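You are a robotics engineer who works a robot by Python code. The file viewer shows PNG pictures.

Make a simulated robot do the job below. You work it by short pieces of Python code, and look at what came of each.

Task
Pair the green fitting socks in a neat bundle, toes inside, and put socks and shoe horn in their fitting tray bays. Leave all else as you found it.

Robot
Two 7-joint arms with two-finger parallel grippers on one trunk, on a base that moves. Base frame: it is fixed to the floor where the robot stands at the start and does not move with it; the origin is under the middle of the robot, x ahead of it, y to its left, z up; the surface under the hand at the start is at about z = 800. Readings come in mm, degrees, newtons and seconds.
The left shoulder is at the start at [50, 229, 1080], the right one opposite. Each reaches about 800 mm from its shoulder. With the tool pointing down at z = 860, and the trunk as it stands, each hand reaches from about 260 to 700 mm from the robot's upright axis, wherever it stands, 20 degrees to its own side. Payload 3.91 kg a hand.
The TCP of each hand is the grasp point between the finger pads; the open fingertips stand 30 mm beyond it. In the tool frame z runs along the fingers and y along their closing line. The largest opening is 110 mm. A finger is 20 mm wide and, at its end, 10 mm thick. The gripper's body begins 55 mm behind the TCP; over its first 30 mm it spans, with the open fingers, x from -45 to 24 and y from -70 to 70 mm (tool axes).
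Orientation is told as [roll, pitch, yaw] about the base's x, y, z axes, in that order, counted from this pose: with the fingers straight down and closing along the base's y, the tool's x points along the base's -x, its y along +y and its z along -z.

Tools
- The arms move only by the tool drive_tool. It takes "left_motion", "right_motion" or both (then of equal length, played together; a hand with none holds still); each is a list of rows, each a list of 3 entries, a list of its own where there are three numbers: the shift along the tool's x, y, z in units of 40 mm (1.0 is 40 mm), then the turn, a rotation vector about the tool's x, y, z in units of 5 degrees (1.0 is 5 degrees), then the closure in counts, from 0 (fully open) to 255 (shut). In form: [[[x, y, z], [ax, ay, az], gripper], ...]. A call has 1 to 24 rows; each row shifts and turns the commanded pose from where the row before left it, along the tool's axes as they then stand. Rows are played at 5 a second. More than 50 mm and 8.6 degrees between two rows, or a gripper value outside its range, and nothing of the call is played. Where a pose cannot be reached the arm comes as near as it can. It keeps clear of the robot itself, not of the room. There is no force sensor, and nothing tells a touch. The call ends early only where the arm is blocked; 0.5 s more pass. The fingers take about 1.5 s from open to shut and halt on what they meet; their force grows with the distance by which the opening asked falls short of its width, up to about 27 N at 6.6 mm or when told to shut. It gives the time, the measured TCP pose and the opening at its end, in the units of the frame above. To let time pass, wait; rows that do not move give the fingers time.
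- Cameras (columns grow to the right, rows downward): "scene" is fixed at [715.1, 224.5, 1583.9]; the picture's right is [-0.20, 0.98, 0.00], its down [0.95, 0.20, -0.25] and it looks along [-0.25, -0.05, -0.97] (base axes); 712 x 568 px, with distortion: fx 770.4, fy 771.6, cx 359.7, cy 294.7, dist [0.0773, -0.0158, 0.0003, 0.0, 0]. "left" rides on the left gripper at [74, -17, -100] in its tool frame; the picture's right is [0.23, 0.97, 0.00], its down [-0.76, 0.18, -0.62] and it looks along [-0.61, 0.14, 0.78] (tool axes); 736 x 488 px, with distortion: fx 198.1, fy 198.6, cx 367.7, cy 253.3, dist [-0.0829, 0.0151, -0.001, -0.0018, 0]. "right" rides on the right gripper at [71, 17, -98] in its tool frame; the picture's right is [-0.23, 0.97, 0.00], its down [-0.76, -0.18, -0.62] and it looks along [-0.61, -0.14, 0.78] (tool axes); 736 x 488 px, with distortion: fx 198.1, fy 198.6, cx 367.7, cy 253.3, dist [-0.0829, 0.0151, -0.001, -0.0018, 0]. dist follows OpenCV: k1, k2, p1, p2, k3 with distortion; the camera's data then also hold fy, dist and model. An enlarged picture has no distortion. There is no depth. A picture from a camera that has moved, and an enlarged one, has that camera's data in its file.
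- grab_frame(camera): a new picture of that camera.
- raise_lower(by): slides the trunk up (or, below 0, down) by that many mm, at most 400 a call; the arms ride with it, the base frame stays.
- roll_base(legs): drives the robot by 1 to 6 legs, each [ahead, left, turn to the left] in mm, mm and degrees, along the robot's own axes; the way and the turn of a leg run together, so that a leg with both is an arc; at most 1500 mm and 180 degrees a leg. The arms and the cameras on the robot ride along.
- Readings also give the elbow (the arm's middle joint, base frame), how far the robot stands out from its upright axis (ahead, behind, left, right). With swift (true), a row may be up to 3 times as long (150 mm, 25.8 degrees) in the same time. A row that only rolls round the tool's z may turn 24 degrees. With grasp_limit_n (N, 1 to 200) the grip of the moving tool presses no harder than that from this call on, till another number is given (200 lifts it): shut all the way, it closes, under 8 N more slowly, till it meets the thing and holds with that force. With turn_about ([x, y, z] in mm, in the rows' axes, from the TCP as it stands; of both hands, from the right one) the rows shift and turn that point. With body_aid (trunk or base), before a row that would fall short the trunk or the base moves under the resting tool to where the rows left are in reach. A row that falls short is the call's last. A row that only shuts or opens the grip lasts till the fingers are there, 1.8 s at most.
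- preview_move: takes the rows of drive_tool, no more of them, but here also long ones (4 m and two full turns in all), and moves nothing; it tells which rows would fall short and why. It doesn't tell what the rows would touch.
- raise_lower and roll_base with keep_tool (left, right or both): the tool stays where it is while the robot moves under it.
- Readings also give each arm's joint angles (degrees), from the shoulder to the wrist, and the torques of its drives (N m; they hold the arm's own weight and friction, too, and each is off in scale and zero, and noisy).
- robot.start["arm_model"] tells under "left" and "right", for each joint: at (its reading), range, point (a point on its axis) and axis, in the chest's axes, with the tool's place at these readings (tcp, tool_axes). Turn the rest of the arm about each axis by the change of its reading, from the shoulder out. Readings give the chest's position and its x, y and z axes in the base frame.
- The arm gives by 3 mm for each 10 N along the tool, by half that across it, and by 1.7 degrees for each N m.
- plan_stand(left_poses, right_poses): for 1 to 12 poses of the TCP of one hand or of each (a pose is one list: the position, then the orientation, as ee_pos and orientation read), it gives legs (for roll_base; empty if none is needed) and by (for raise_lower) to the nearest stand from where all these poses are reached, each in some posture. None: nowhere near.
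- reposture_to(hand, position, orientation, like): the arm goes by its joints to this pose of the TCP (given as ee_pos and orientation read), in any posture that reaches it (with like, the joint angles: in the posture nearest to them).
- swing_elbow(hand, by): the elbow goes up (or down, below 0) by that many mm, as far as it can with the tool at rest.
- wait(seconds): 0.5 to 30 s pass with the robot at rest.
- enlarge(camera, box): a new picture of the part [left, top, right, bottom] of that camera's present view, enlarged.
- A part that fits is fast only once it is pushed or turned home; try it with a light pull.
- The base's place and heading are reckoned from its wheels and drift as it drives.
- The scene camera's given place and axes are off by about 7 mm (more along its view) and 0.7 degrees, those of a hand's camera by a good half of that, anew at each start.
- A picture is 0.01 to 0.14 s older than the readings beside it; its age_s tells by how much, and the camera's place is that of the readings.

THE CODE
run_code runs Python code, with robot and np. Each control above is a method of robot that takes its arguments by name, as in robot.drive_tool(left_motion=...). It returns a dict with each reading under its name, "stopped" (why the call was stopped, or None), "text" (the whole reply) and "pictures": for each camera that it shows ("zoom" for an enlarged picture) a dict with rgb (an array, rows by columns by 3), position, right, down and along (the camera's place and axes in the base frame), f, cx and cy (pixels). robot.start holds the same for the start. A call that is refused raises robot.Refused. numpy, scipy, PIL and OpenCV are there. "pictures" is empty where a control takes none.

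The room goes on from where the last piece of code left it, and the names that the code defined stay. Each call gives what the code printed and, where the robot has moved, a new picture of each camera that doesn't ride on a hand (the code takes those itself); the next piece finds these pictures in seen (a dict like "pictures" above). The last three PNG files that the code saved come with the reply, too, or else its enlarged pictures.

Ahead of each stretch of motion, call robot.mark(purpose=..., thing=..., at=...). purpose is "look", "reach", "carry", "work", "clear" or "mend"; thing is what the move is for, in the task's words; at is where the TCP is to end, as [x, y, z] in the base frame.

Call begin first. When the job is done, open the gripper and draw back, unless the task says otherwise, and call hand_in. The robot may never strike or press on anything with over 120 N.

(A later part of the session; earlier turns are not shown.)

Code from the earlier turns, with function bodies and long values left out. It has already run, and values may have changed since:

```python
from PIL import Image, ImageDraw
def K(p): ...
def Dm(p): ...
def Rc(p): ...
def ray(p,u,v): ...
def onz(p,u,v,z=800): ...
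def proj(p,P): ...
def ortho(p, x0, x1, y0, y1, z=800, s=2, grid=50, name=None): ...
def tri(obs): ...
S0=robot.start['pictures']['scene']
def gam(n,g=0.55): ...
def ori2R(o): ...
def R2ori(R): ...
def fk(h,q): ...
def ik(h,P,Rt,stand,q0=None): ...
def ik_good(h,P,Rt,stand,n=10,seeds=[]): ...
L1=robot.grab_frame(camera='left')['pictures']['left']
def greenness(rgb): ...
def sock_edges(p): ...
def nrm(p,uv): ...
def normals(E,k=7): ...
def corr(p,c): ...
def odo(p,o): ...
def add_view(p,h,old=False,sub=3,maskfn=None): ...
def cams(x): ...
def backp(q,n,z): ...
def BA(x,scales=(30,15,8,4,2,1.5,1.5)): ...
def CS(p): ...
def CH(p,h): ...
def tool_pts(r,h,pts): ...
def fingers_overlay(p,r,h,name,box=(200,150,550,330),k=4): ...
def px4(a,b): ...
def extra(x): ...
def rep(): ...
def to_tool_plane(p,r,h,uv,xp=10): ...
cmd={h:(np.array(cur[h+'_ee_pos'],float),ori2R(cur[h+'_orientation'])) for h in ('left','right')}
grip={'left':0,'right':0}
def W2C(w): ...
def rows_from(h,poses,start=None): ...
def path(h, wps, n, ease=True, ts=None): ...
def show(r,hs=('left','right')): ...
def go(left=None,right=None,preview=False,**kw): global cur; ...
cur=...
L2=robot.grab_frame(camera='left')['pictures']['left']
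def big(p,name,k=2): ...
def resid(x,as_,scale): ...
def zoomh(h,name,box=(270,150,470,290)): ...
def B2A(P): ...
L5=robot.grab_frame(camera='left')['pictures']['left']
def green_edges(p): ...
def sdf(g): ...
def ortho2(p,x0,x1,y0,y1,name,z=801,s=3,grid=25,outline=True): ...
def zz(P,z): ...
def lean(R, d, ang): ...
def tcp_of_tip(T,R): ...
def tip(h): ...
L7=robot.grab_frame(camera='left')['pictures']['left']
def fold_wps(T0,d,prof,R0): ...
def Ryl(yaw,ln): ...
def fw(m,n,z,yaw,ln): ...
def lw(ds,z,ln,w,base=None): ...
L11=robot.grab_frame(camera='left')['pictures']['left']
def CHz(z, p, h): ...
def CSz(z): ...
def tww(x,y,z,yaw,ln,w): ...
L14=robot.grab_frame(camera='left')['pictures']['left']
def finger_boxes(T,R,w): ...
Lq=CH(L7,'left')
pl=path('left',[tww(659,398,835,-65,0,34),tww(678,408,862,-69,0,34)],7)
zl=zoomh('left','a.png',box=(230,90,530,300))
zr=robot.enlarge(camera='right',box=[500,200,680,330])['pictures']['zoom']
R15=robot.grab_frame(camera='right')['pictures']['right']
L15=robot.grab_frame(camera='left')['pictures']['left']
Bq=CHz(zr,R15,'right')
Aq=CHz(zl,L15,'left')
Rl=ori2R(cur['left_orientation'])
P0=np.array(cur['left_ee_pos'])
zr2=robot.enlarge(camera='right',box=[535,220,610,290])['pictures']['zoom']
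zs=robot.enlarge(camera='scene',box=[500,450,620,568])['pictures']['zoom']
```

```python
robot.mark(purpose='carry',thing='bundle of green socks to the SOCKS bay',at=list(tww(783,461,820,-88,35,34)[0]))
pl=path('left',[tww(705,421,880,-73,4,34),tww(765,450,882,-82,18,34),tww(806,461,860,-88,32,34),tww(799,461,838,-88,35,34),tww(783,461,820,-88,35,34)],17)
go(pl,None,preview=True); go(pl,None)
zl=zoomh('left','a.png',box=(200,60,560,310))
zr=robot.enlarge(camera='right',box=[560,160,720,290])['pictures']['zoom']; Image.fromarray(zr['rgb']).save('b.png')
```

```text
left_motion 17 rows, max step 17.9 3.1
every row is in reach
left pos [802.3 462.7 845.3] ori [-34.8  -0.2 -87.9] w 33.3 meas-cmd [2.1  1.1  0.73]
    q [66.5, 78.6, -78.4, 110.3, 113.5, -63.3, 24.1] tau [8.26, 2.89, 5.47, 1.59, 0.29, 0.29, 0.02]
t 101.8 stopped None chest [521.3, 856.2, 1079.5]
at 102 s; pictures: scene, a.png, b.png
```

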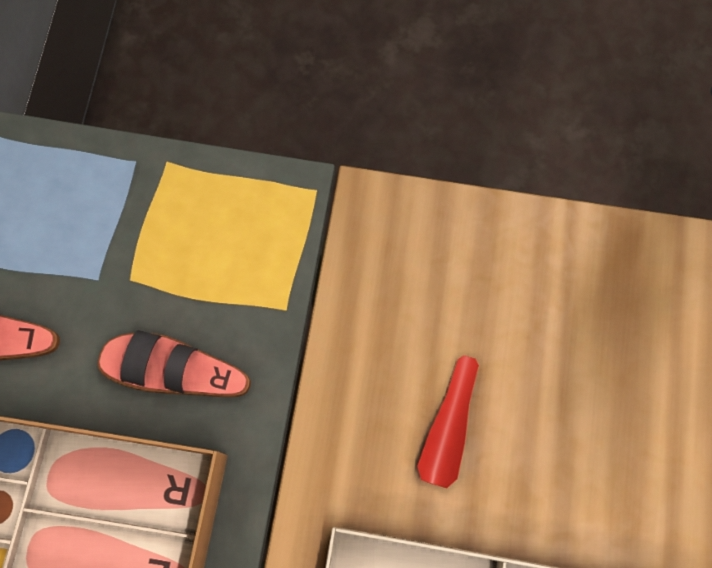

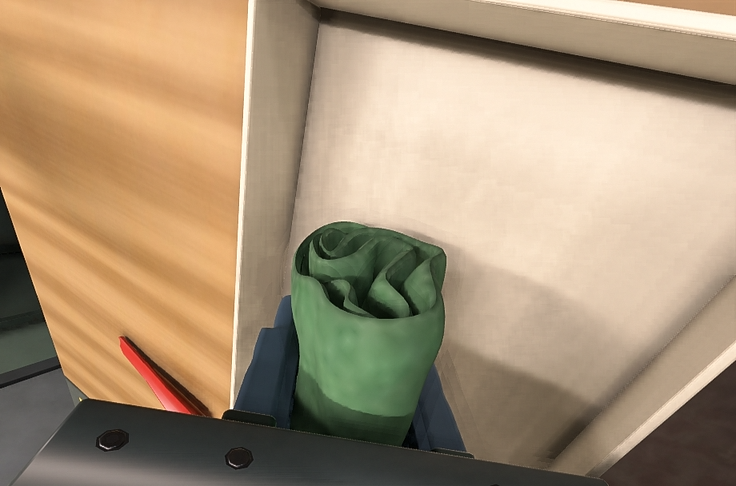

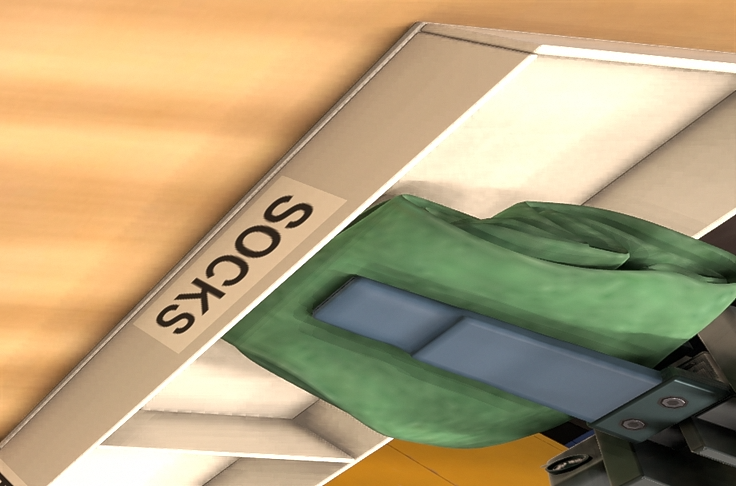

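```python
robot.mark(purpose='clear',thing='bundle of green socks',at=[815,440,925])
pl=path('left',[tww(790,461,831,-88,35,62),tww(819,462,840,-88,34,76),tww(826,462,872,-88,22,80),tww(812,452,895,-88,6,80)],14,ease=False,ts=[4/14,8/14,11/14,1])
go(pl,None,preview=True); go(pl,None,grasp_limit_n=200)
L16=robot.grab_frame(camera='left')['pictures']['left']
zl=zoomh('left','a.png',box=(240,70,520,270))
zr=robot.enlarge(camera='right',box=[560,160,720,290])['pictures']['zoom']; Image.fromarray(zr['rgb']).save('b.png')
ortho2(CHz(zl,L16,'left'),710,910,350,580,'c.png',z=830,s=4,outline=False)
```

```text
left_motion 14 rows, max step 13.9 5.3
every row is in reach
left pos [816.8 450.3 925.3] ori [ -5.8  -0.1 -88. ] w 79.5 meas-cmd [ 1.67 -1.81  0.46]
    q [83.9, 69.3, -76.3, 114.5, 95.2, -93.8, 47.7] tau [10.11, 0.93, 5.52, 0.26, -0.03, -0.01, 0.01]
t 105.1 stopped None chest [521.4, 856.2, 1079.9]
at 105 s; pictures: scene, a.png, b.png, c.png
```

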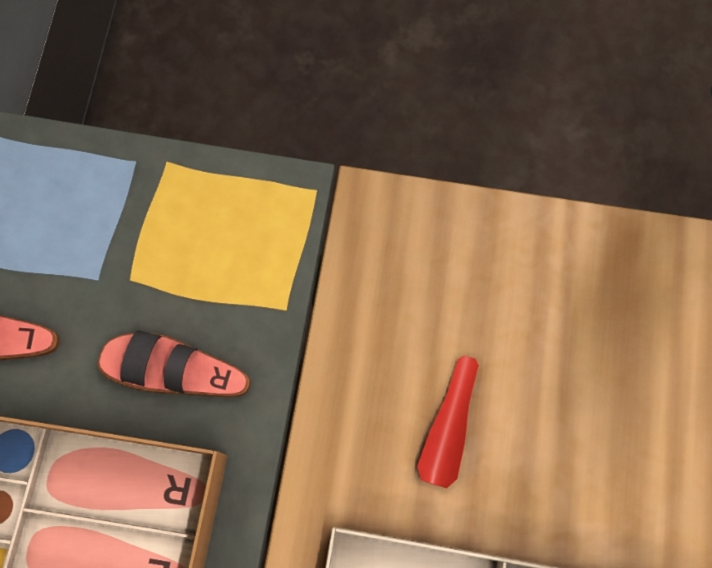

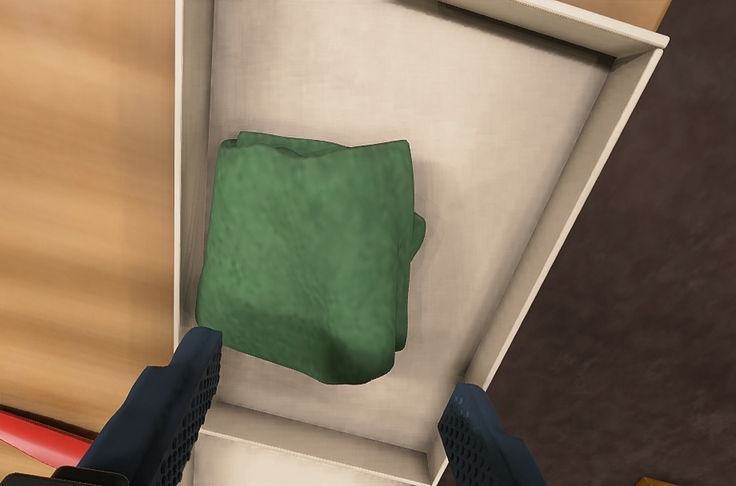

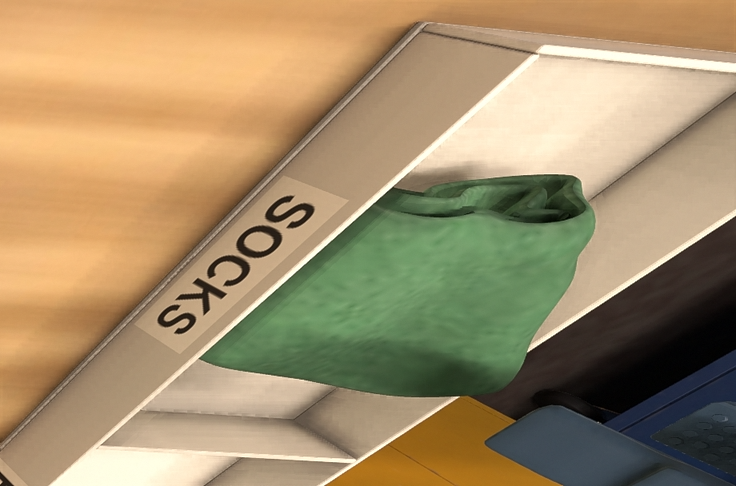

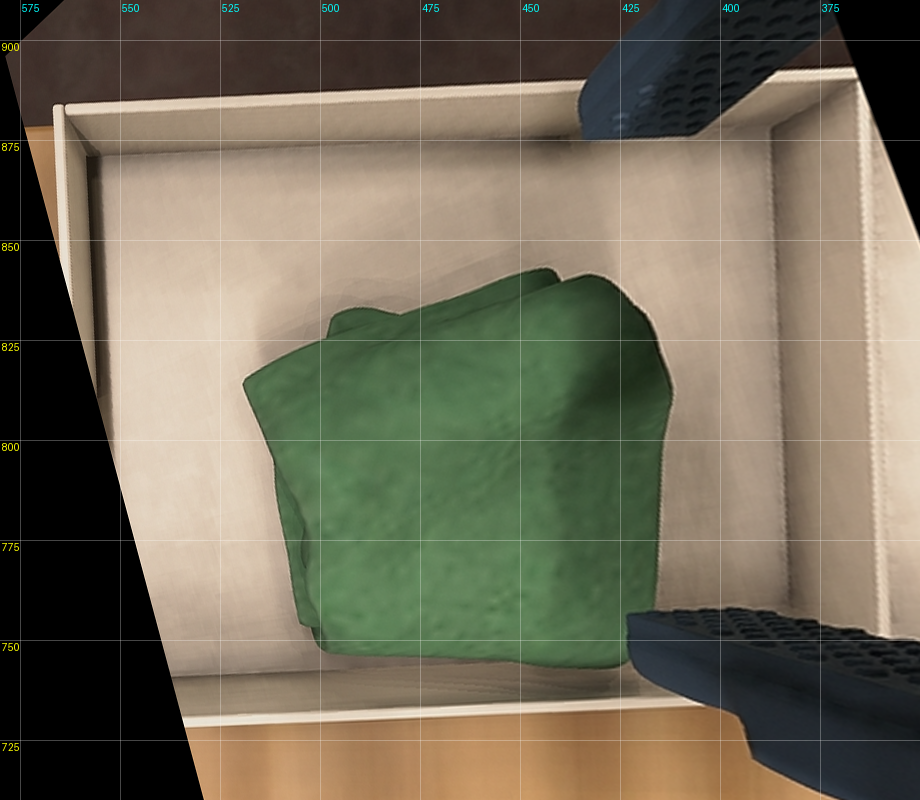

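```python
A=CS(S0); B=CH(L2,'left')
for nm,a,b in [('wide +y',(457.5,479.5),(755,158)),('wide end +y',(447,487),(771,182)),('wide end -y',(420.5,481),(755,233)),('wide -y',(417.5,466),(730,241)),('narrow +y',(478.5,365.5),(522,83)),('narrow -y',(457,360),(520,137))]:
    print(nm,tri([(A,*a),(B,b[0]/2-.25,b[1]/2-.25)]))
robot.mark(purpose='reach',thing='shoe horn',at=[630,293,868])
pl=path('left',[tww(720,372,893,-47,0,68),tww(640,301,862,-10,0,60),tww(631,293,838,-6,0,60)],16,ts=[0.45,0.85,1])
go(pl,None,preview=True); go(pl,None)
L17=robot.grab_frame(camera='left')['pictures']['left']; big(L17,'a.png')
zl=zoomh('left','b.png',box=(250,60,490,290))
ortho2(CH(L17,'left'),530,730,210,370,'c.png',z=806,s=5,outline=False,grid=10)
```

```text
wide +y (array([675.55, 306.46, 822.49]), [0.4417263480298767, 0.44172634802974925])
wide end +y (array([684.89, 298.37, 824.96]), [0.4435168748952163, 0.4435168748949433])
wide end -y (array([683.99, 274.56, 800.42]), [0.7039261505214179, 0.703926150521166])
wide -y (array([671.2 , 268.32, 810.65]), [0.661523375769683, 0.6615233757696158])
narrow +y (array([559.06, 311.41, 799.46]), [0.3207780547906276, 0.3207780547906222])
narrow -y (array([558.21, 289.51, 802.  ]), [0.4567565148075415, 0.45675651480751794])
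left_motion 16 rows, max step 22.5 6.4
every row is in reach
left pos [630.2 293.5 867. ] ori [ 0.4  0.  -6. ] w 59.7 meas-cmd [-0.8  0.5 -1. ]
    q [84.4, 20.8, -84.5, 69.0, 84.1, -91.6, 132.0] tau [17.0, 0.51, 5.4, 1.2, -0.12, 0.07, 0.04]
t 108.5 stopped None chest [521.2, 855.5, 1079.6]
at 109 s; pictures: scene, a.png, b.png, c.png
```

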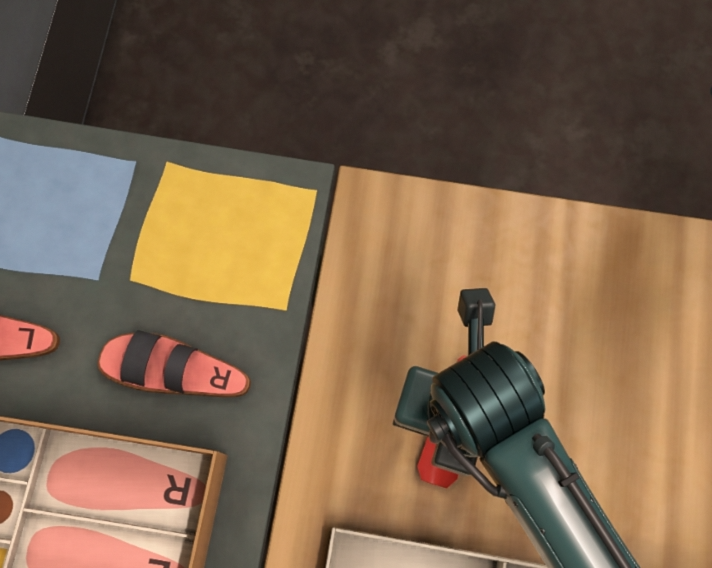

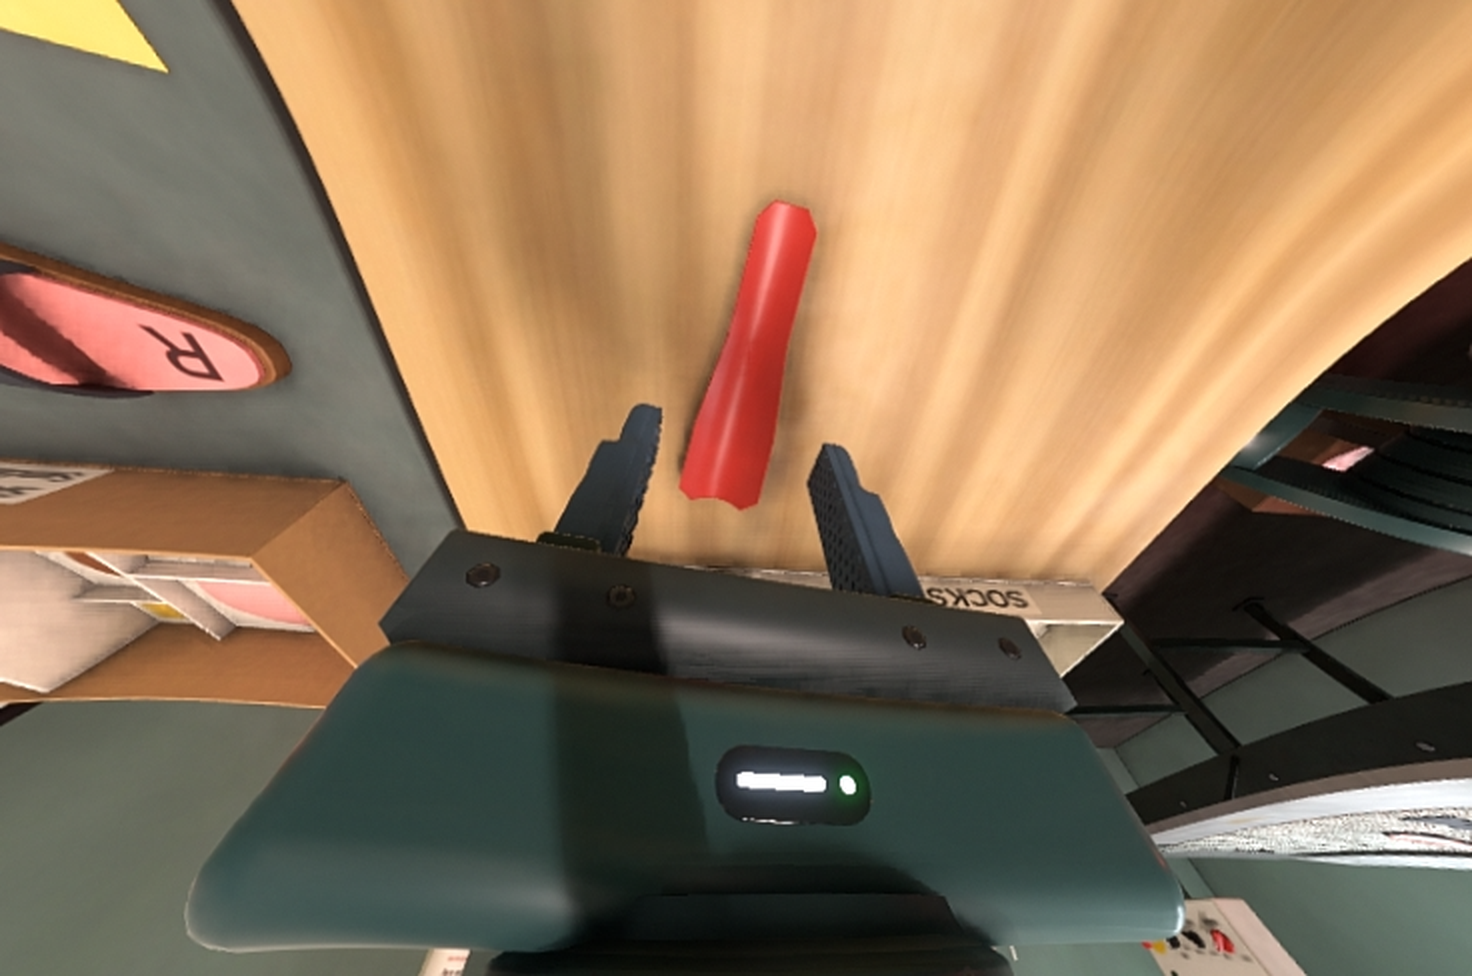

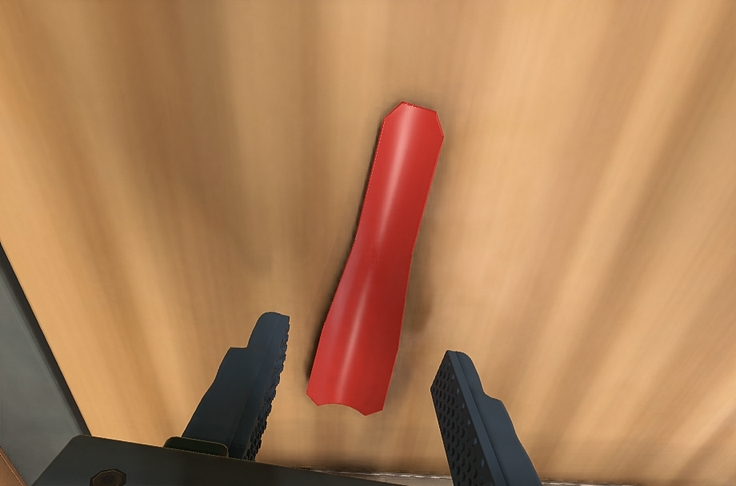

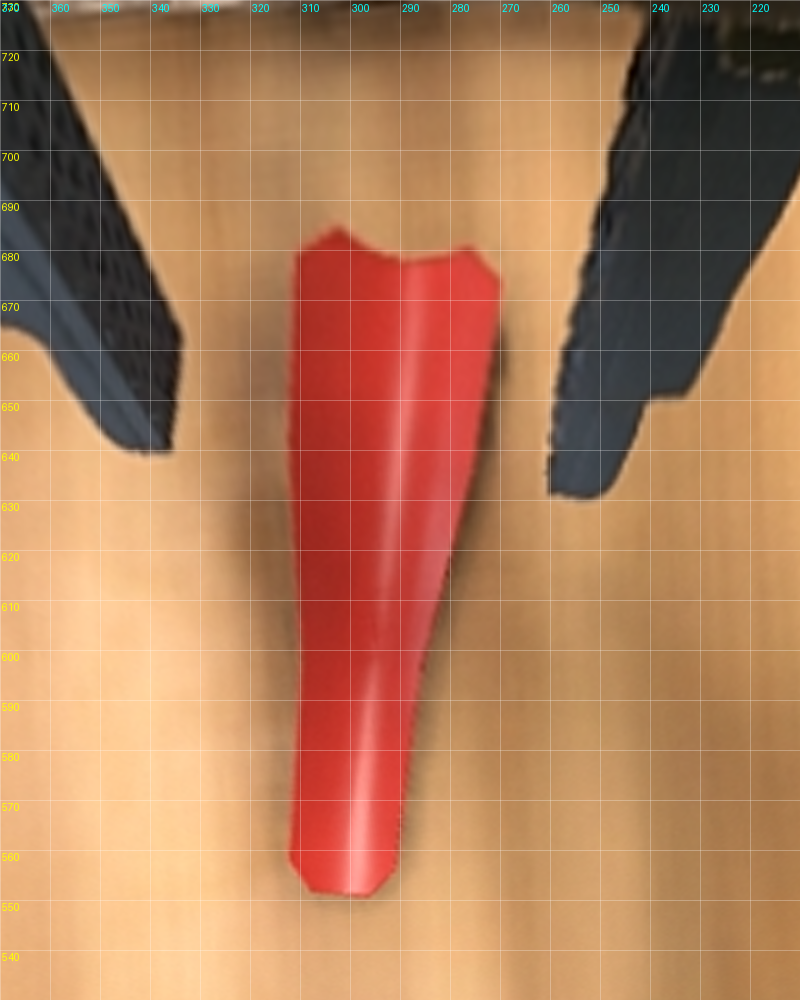

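```python
robot.mark(purpose='reach',thing='shoe horn',at=[634,294,832])
pl=path('left',[tww(634,294,802.5,-5.3,0,52)],5)
pl+=[(pl[-1][0],pl[-1][1],255)]
go(pl,None,grasp_limit_n=10)
L18=robot.grab_frame(camera='left')['pictures']['left']
zl=zoomh('left','b.png',box=(250,60,490,290))
ortho2(CH(L18,'left'),530,730,210,370,'c.png',z=805,s=5,outline=False,grid=10)
for nm,uv in [('a',(945/2,46/2)),('b',(1237/2,151/2)),('c',(1030/2,444/2)),('d',(821/2,401/2))]: print(nm,onz(CH(L2,'left'),*uv,827))
```

```text
left pos [633.4 294.1 832.6] ori [ 0.1 -0.1 -5.4] w 35.9 meas-cmd [-0.6  0.1  0.1]
    q [80.9, 21.0, -85.2, 68.7, 81.6, -88.4, 132.2] tau [16.81, 0.48, 5.37, 1.1, -0.05, -0.02, -0.01]
t 112.2 stopped None chest [521.2, 855.6, 1079.6]
a [742.57 362.31 827.  ]
b [896.72 369.09 827.  ]
c [905.34 206.97 827.  ]
d [747.84 198.68 827.  ]
at 112 s; pictures: scene, b.png, c.png
```

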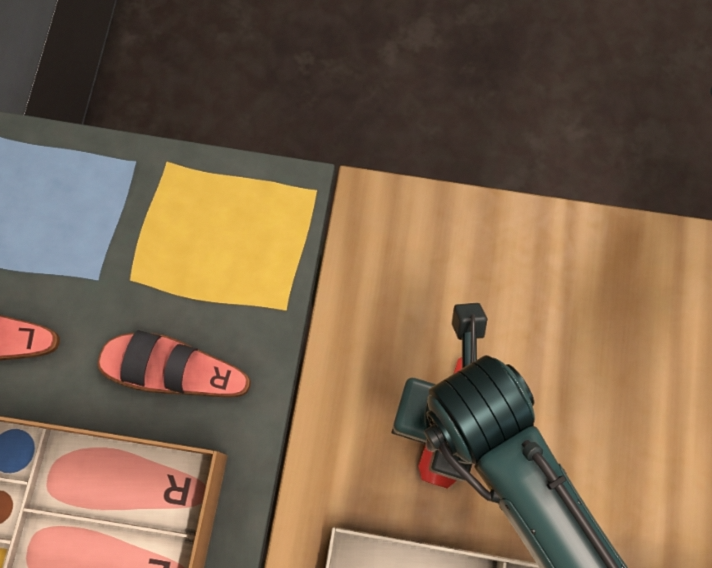

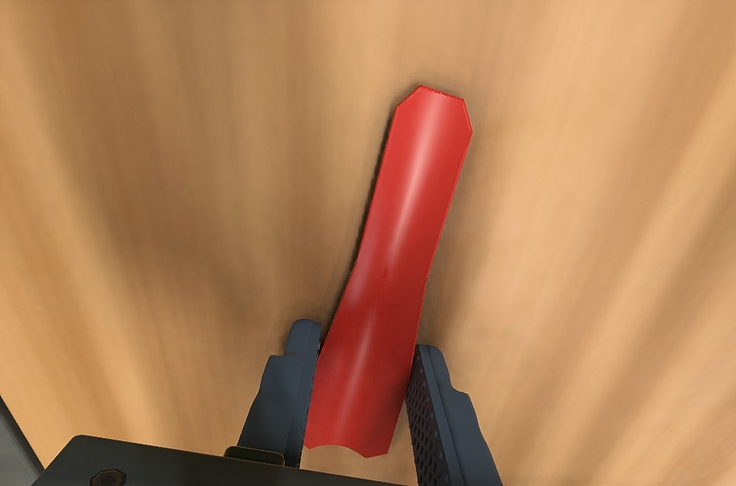

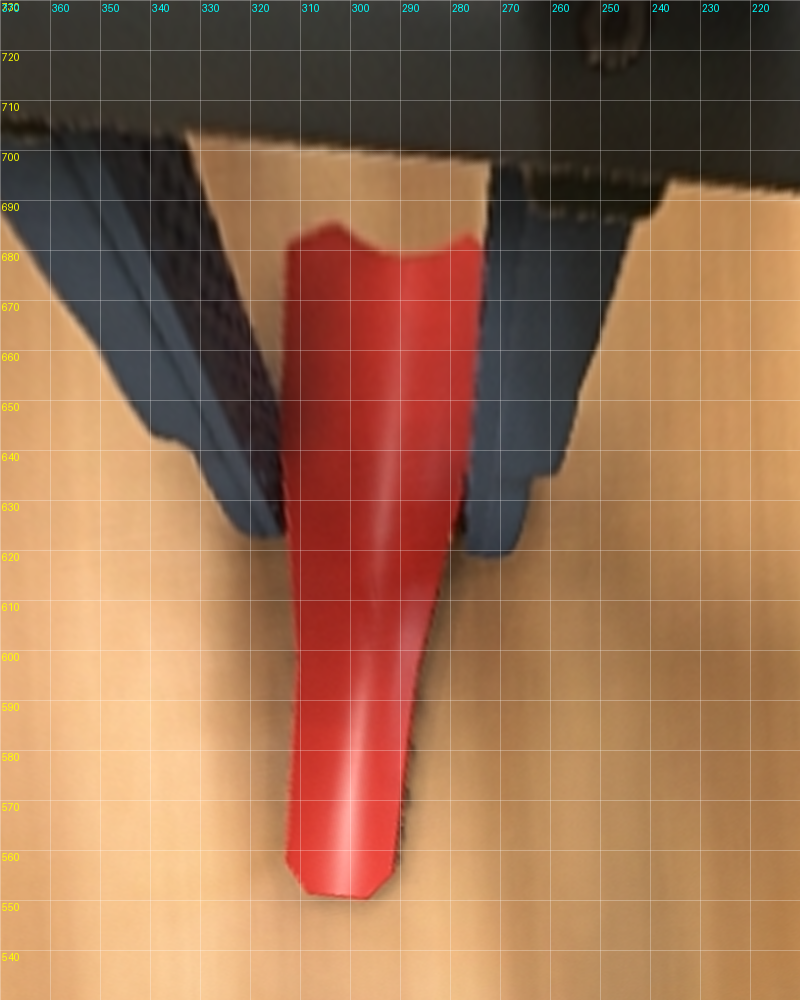

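```python
robot.mark(purpose='carry',thing='shoe horn to the HORN bay',at=[835,284,835])
def twc(x,y,z,yaw):
    R=Ryl(yaw,0) if False else ori2R([0,0,yaw]); return (tcp_of_tip([x,y,z],R),R,None)
pl=path('left',[twc(638,294,832,-5.3),twc(685,292,858,-3.5),twc(790,286,858,1),twc(835,284,840,2.3)],13)
go(pl,None,preview=True); go(pl,None)
L19=robot.grab_frame(camera='left')['pictures']['left']; big(L19,'a.png')
ortho2(CH(L19,'left'),710,930,190,390,'b.png',z=827,s=4,outline=False,grid=10)
ortho2(CH(L19,'left'),710,930,190,390,'c.png',z=842,s=4,outline=False,grid=10)
```

```text
left_motion 13 rows, max step 23.7 0.9
every row is in reach
left pos [834.7 284.  870.4] ori [0.  0.  2.2] w 35.9 meas-cmd [-0.3  0.   0.4]
    q [83.6, 42.8, -82.1, 68.4, 84.3, -91.5, 117.5] tau [15.79, 0.99, 5.5, 1.1, -0.11, 0.06, -0.01]
t 115.1 stopped None chest [521.2, 855.5, 1079.4]
at 115 s; pictures: scene, a.png, b.png, c.png
```

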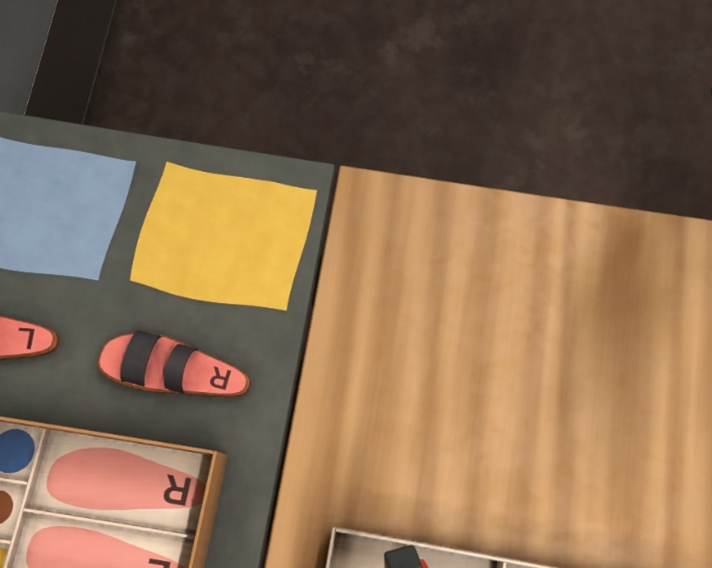

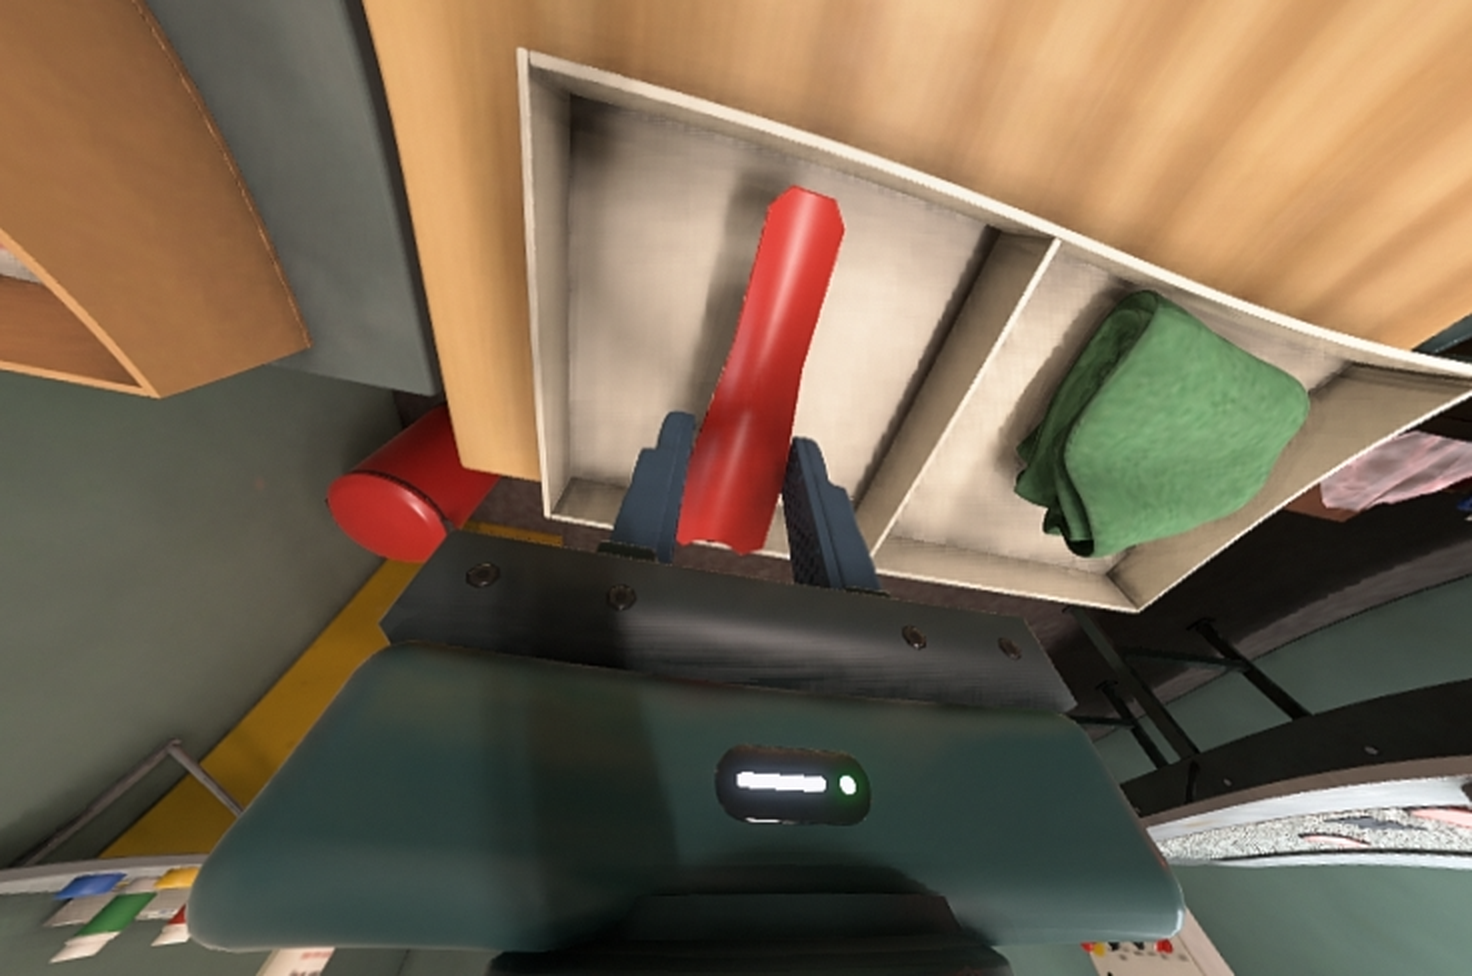

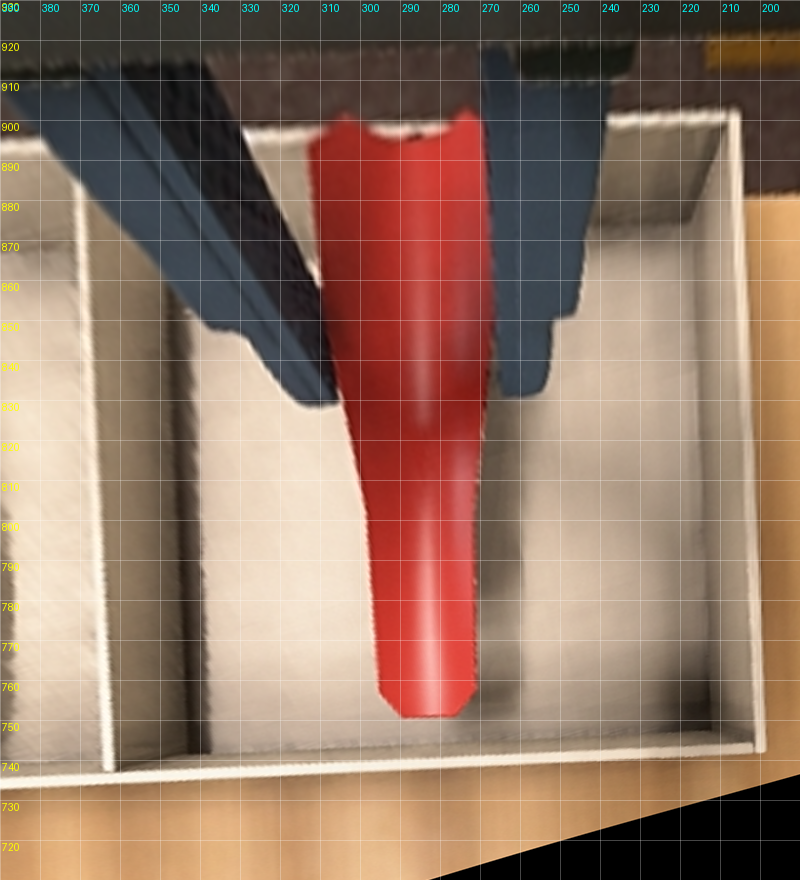

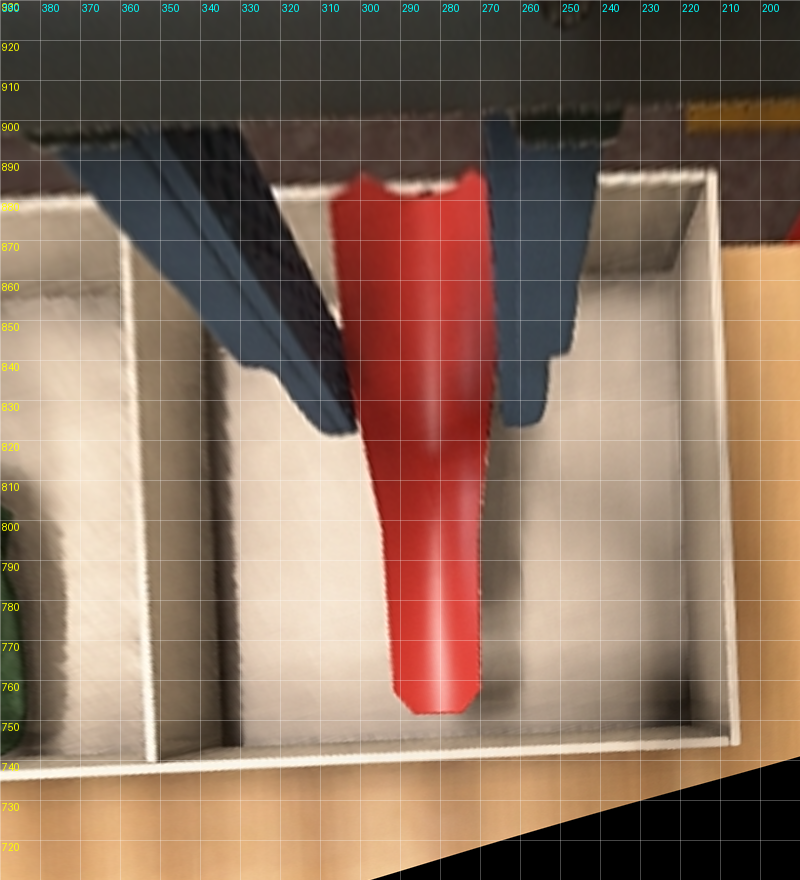

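```python
z=robot.enlarge(camera='left',box=[490,135,670,295])['pictures']['zoom']; Image.fromarray(np.clip(z['rgb']*1.35,0,255).astype(np.uint8)).save('a.png')
robot.mark(purpose='carry',thing='shoe horn to the HORN bay',at=[835.5,284,835.3])
go(path('left',[twc(835.5,284,805.3,2.3)],6),None)
zoomh('left','b.png',box=(250,60,490,290))
```

```text
left pos [835.8 284.  834.1] ori [0.  0.  2.1] w 35.9 meas-cmd [ 0.3  0.  -1.2]
    q [80.9, 42.5, -84.3, 67.5, 83.9, -87.0, 117.1] tau [15.63, 1.71, 5.57, 1.17, -0.08, 0.07, -0.02]
t 116.6 stopped None chest [521.2, 855.6, 1080.0]
at 117 s; pictures: scene, a.png, b.png
```

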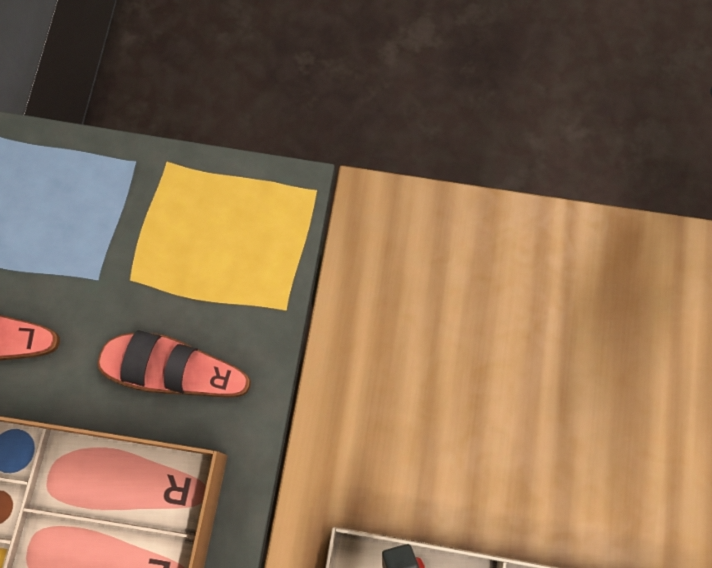

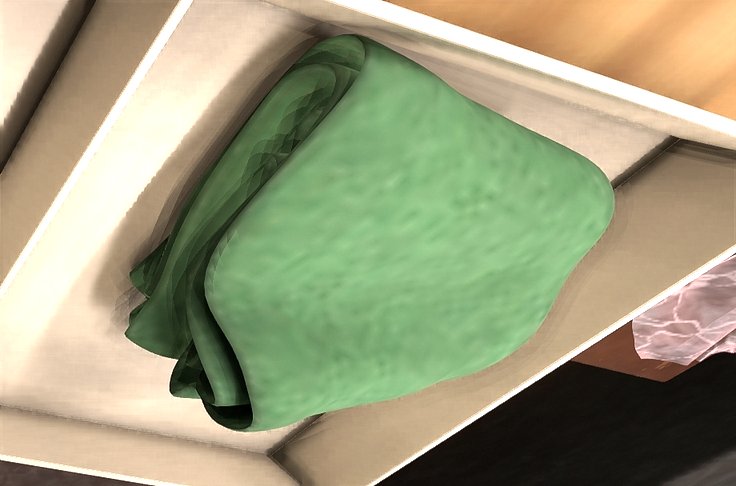

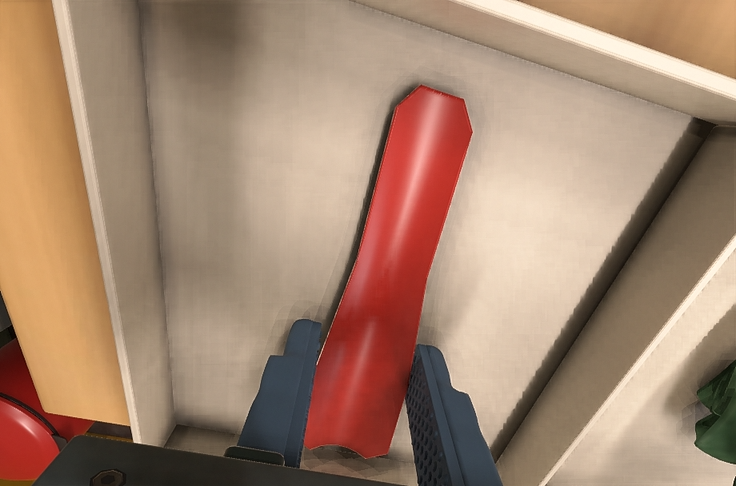

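```python
robot.mark(purpose='clear',thing='shoe horn',at=[940,470,965])
pl=[(cmd['left'][0],cmd['left'][1],W2C(56))]
g0=grip['left']; grip['left']=W2C(56)
pl+=path('left',[tww(837,286,860,0,0,64),tww(880,365,920,-35,0,95),tww(940,470,935,-75,0,110.3)],15)
grip['left']=g0
go(pl,None,preview=True); go(pl,None,grasp_limit_n=200)
L20=robot.grab_frame(camera='left')['pictures']['left']; big(L20,'a.png')
uv=proj(CH(L20,'left'),[[790,465,825]])[0]; print(uv)
z=robot.enlarge(camera='left',box=[int(uv[0]-85),max(0,int(uv[1]-70)),int(uv[0]+85),int(uv[1]+70)])['pictures']['zoom']; Image.fromarray(np.clip(z['rgb']*1.3,0,255).astype(np.uint8)).save('b.png')
ortho2(CH(L20,'left'),700,930,180,590,'c.png',z=815,s=3,outline=False,grid=25)
```

```text
left_motion 16 rows, max step 29.4 6.3
every row is in reach
left pos [939.5 470.5 964.6] ori [  0.2   0.1 -75.1] w 107.5 meas-cmd [-0.5  0.5 -0.4]
    q [89.7, 81.7, -75.7, 108.0, 94.4, -103.5, 41.8] tau [7.4, 0.87, 5.72, 0.45, 0.03, 0.0, -0.02]
t 120.6 stopped None chest [521.7, 855.0, 1080.3]
[239.4 117.1]
at 121 s; pictures: scene, a.png, b.png, c.png
```

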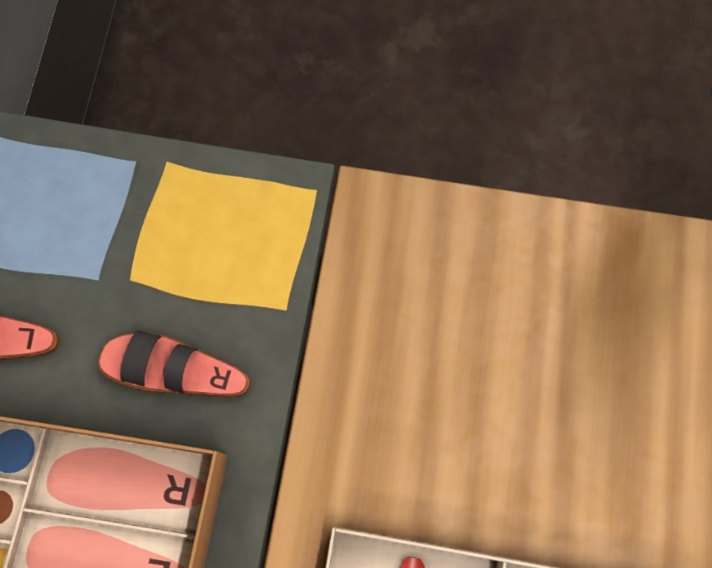

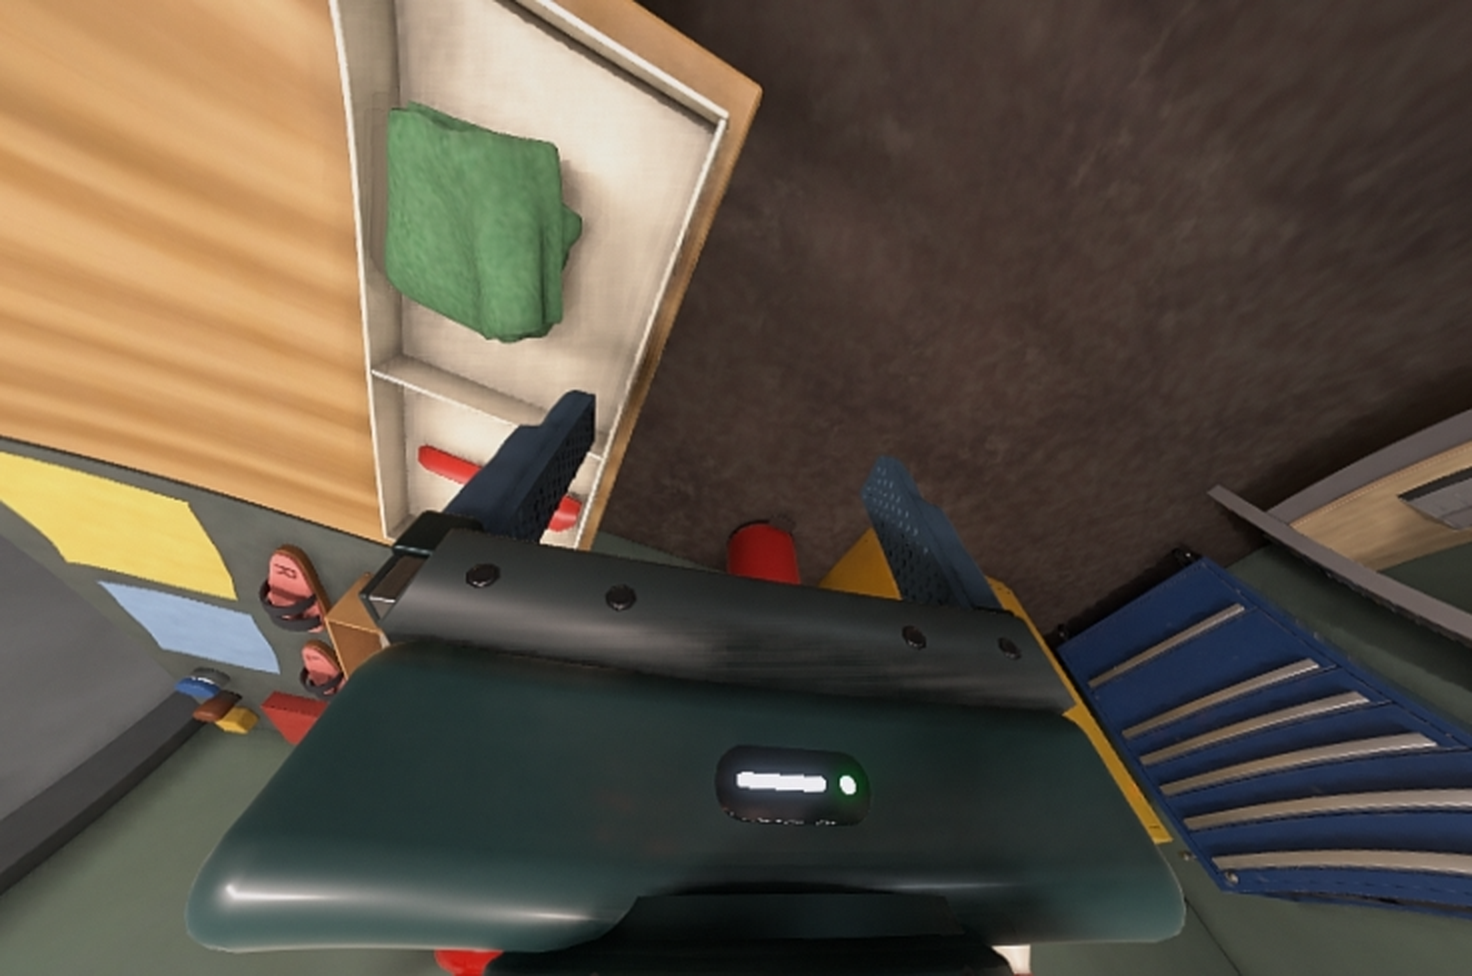

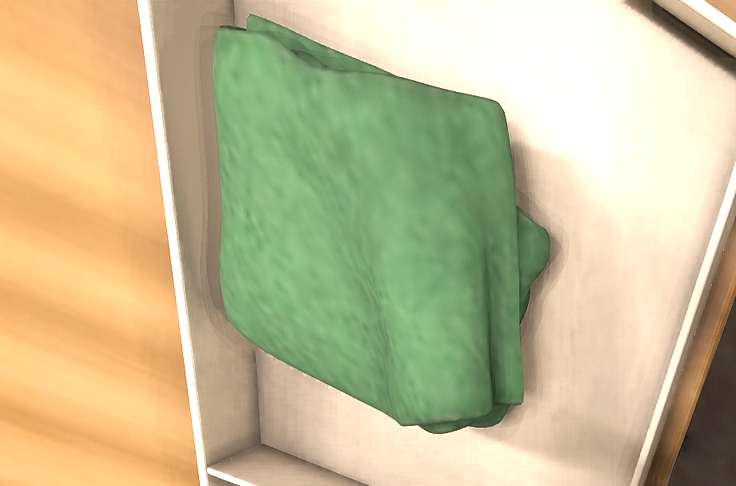

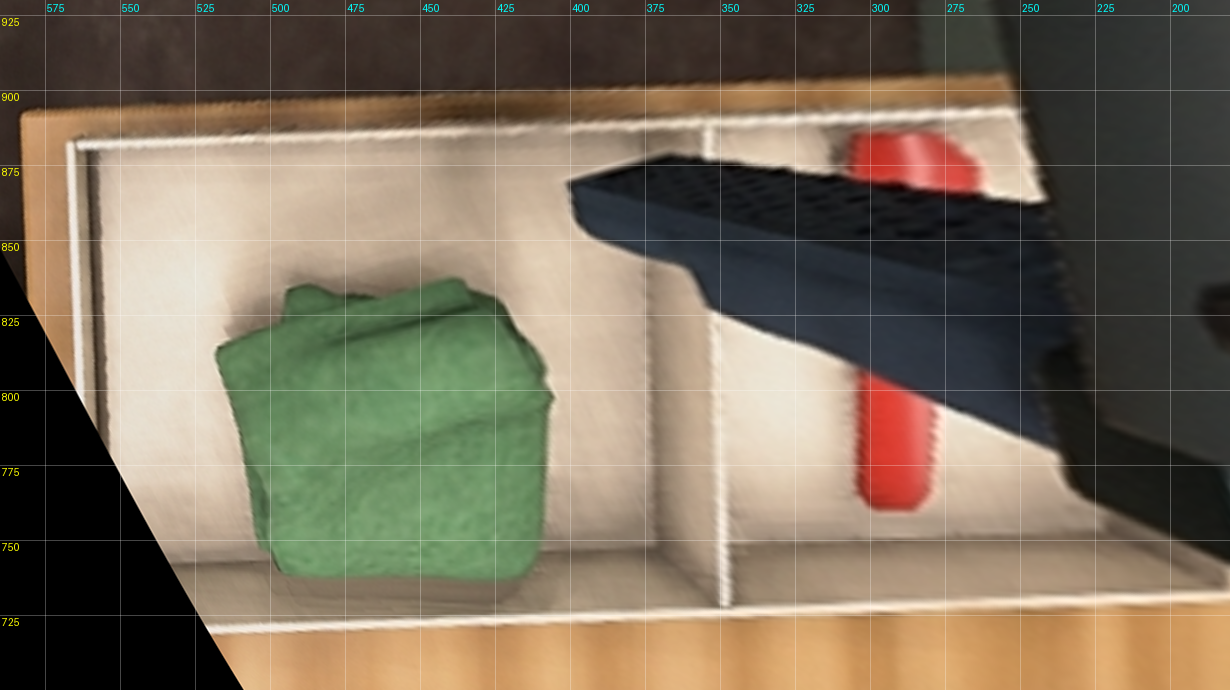

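```python
z=robot.enlarge(camera='left',box=[255,85,315,150])['pictures']['zoom']; a=z['rgb'].astype(float)
Image.fromarray(np.clip((a-20)*2.2,0,255).astype(np.uint8)).save('a.png')
zr=robot.enlarge(camera='right',box=[600,195,700,275])['pictures']['zoom']; Image.fromarray(zr['rgb']).save('b.png')
Sf=robot.grab_frame(camera='scene')['pictures']['scene']
Image.fromarray(np.clip(np.abs(Sf['rgb'].astype(float)-S0['rgb'])*3,0,255).astype(np.uint8)).save('c.png')
print(tri([(CH(L20,'left'),581/2,224/2),(CH(L16,'left'),*proj(CH(L16,'left'),[[832,491,830]])[0])]))
```

```text
(array([834.23, 489.6 , 813.57]), [1.4881953636958472, 1.4881953636959])
at 121 s; pictures: a.png, b.png, c.png
```

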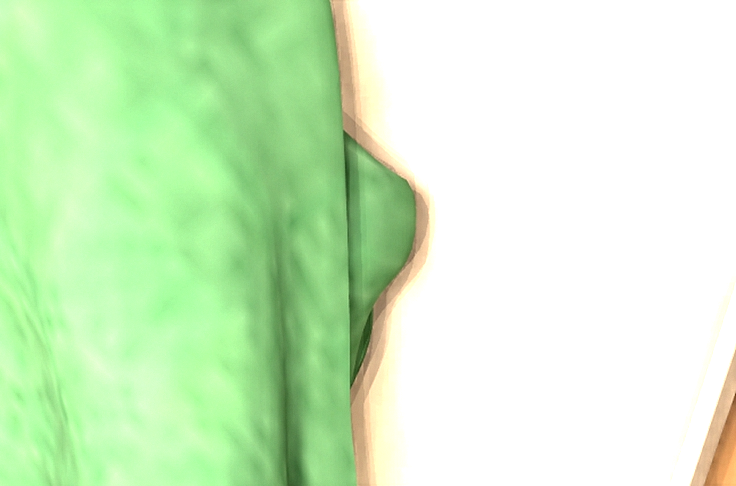

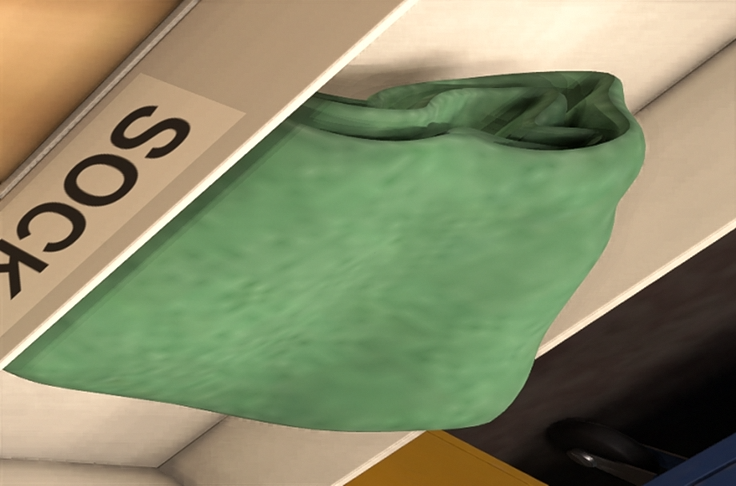

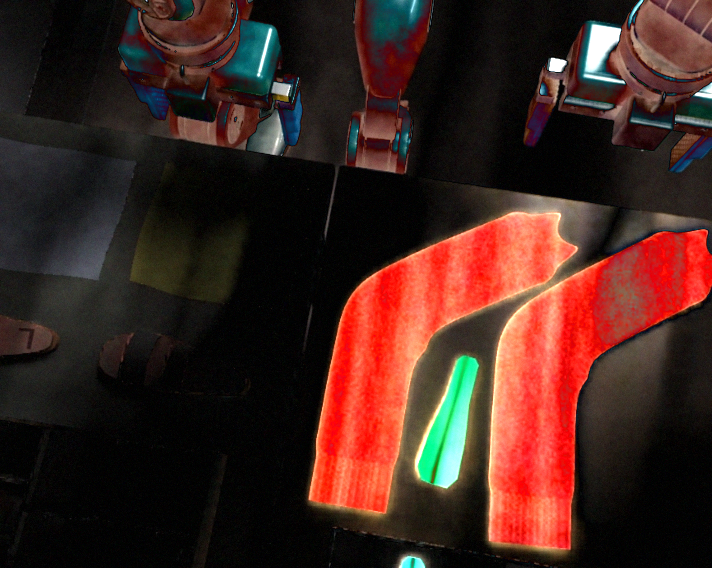

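```python
def crop_at(p,P,h,half,name=None,gain=1.8):
    q=CH(p,h); uv=proj(q,[P])[0]; u,v=int(uv[0]),int(uv[1])
    c=p['rgb'][max(0,v-half):v+half,max(0,u-half):u+half].astype(float)
    return Image.fromarray(np.clip(c*gain,0,255).astype(np.uint8)).resize((480,480),Image.BICUBIC)
ims=[crop_at(L16,[830,488,813],'left',22),crop_at(L14,[700,438,810],'left',24),crop_at(L11,[630,403,833],'left',24)]
W=Image.new('RGB',(1440,480)); [W.paste(im,(480*i,0)) for i,im in enumerate(ims)]; W.save('a.png')
z=robot.enlarge(camera='left',box=[225,60,345,180])['pictures']['zoom']
ortho2(CHz(z,L20,'left'),790,860,410,530,'b.png',z=812,s=9,outline=False,grid=10)
```

```text
at 121 s; pictures: a.png, b.png
```

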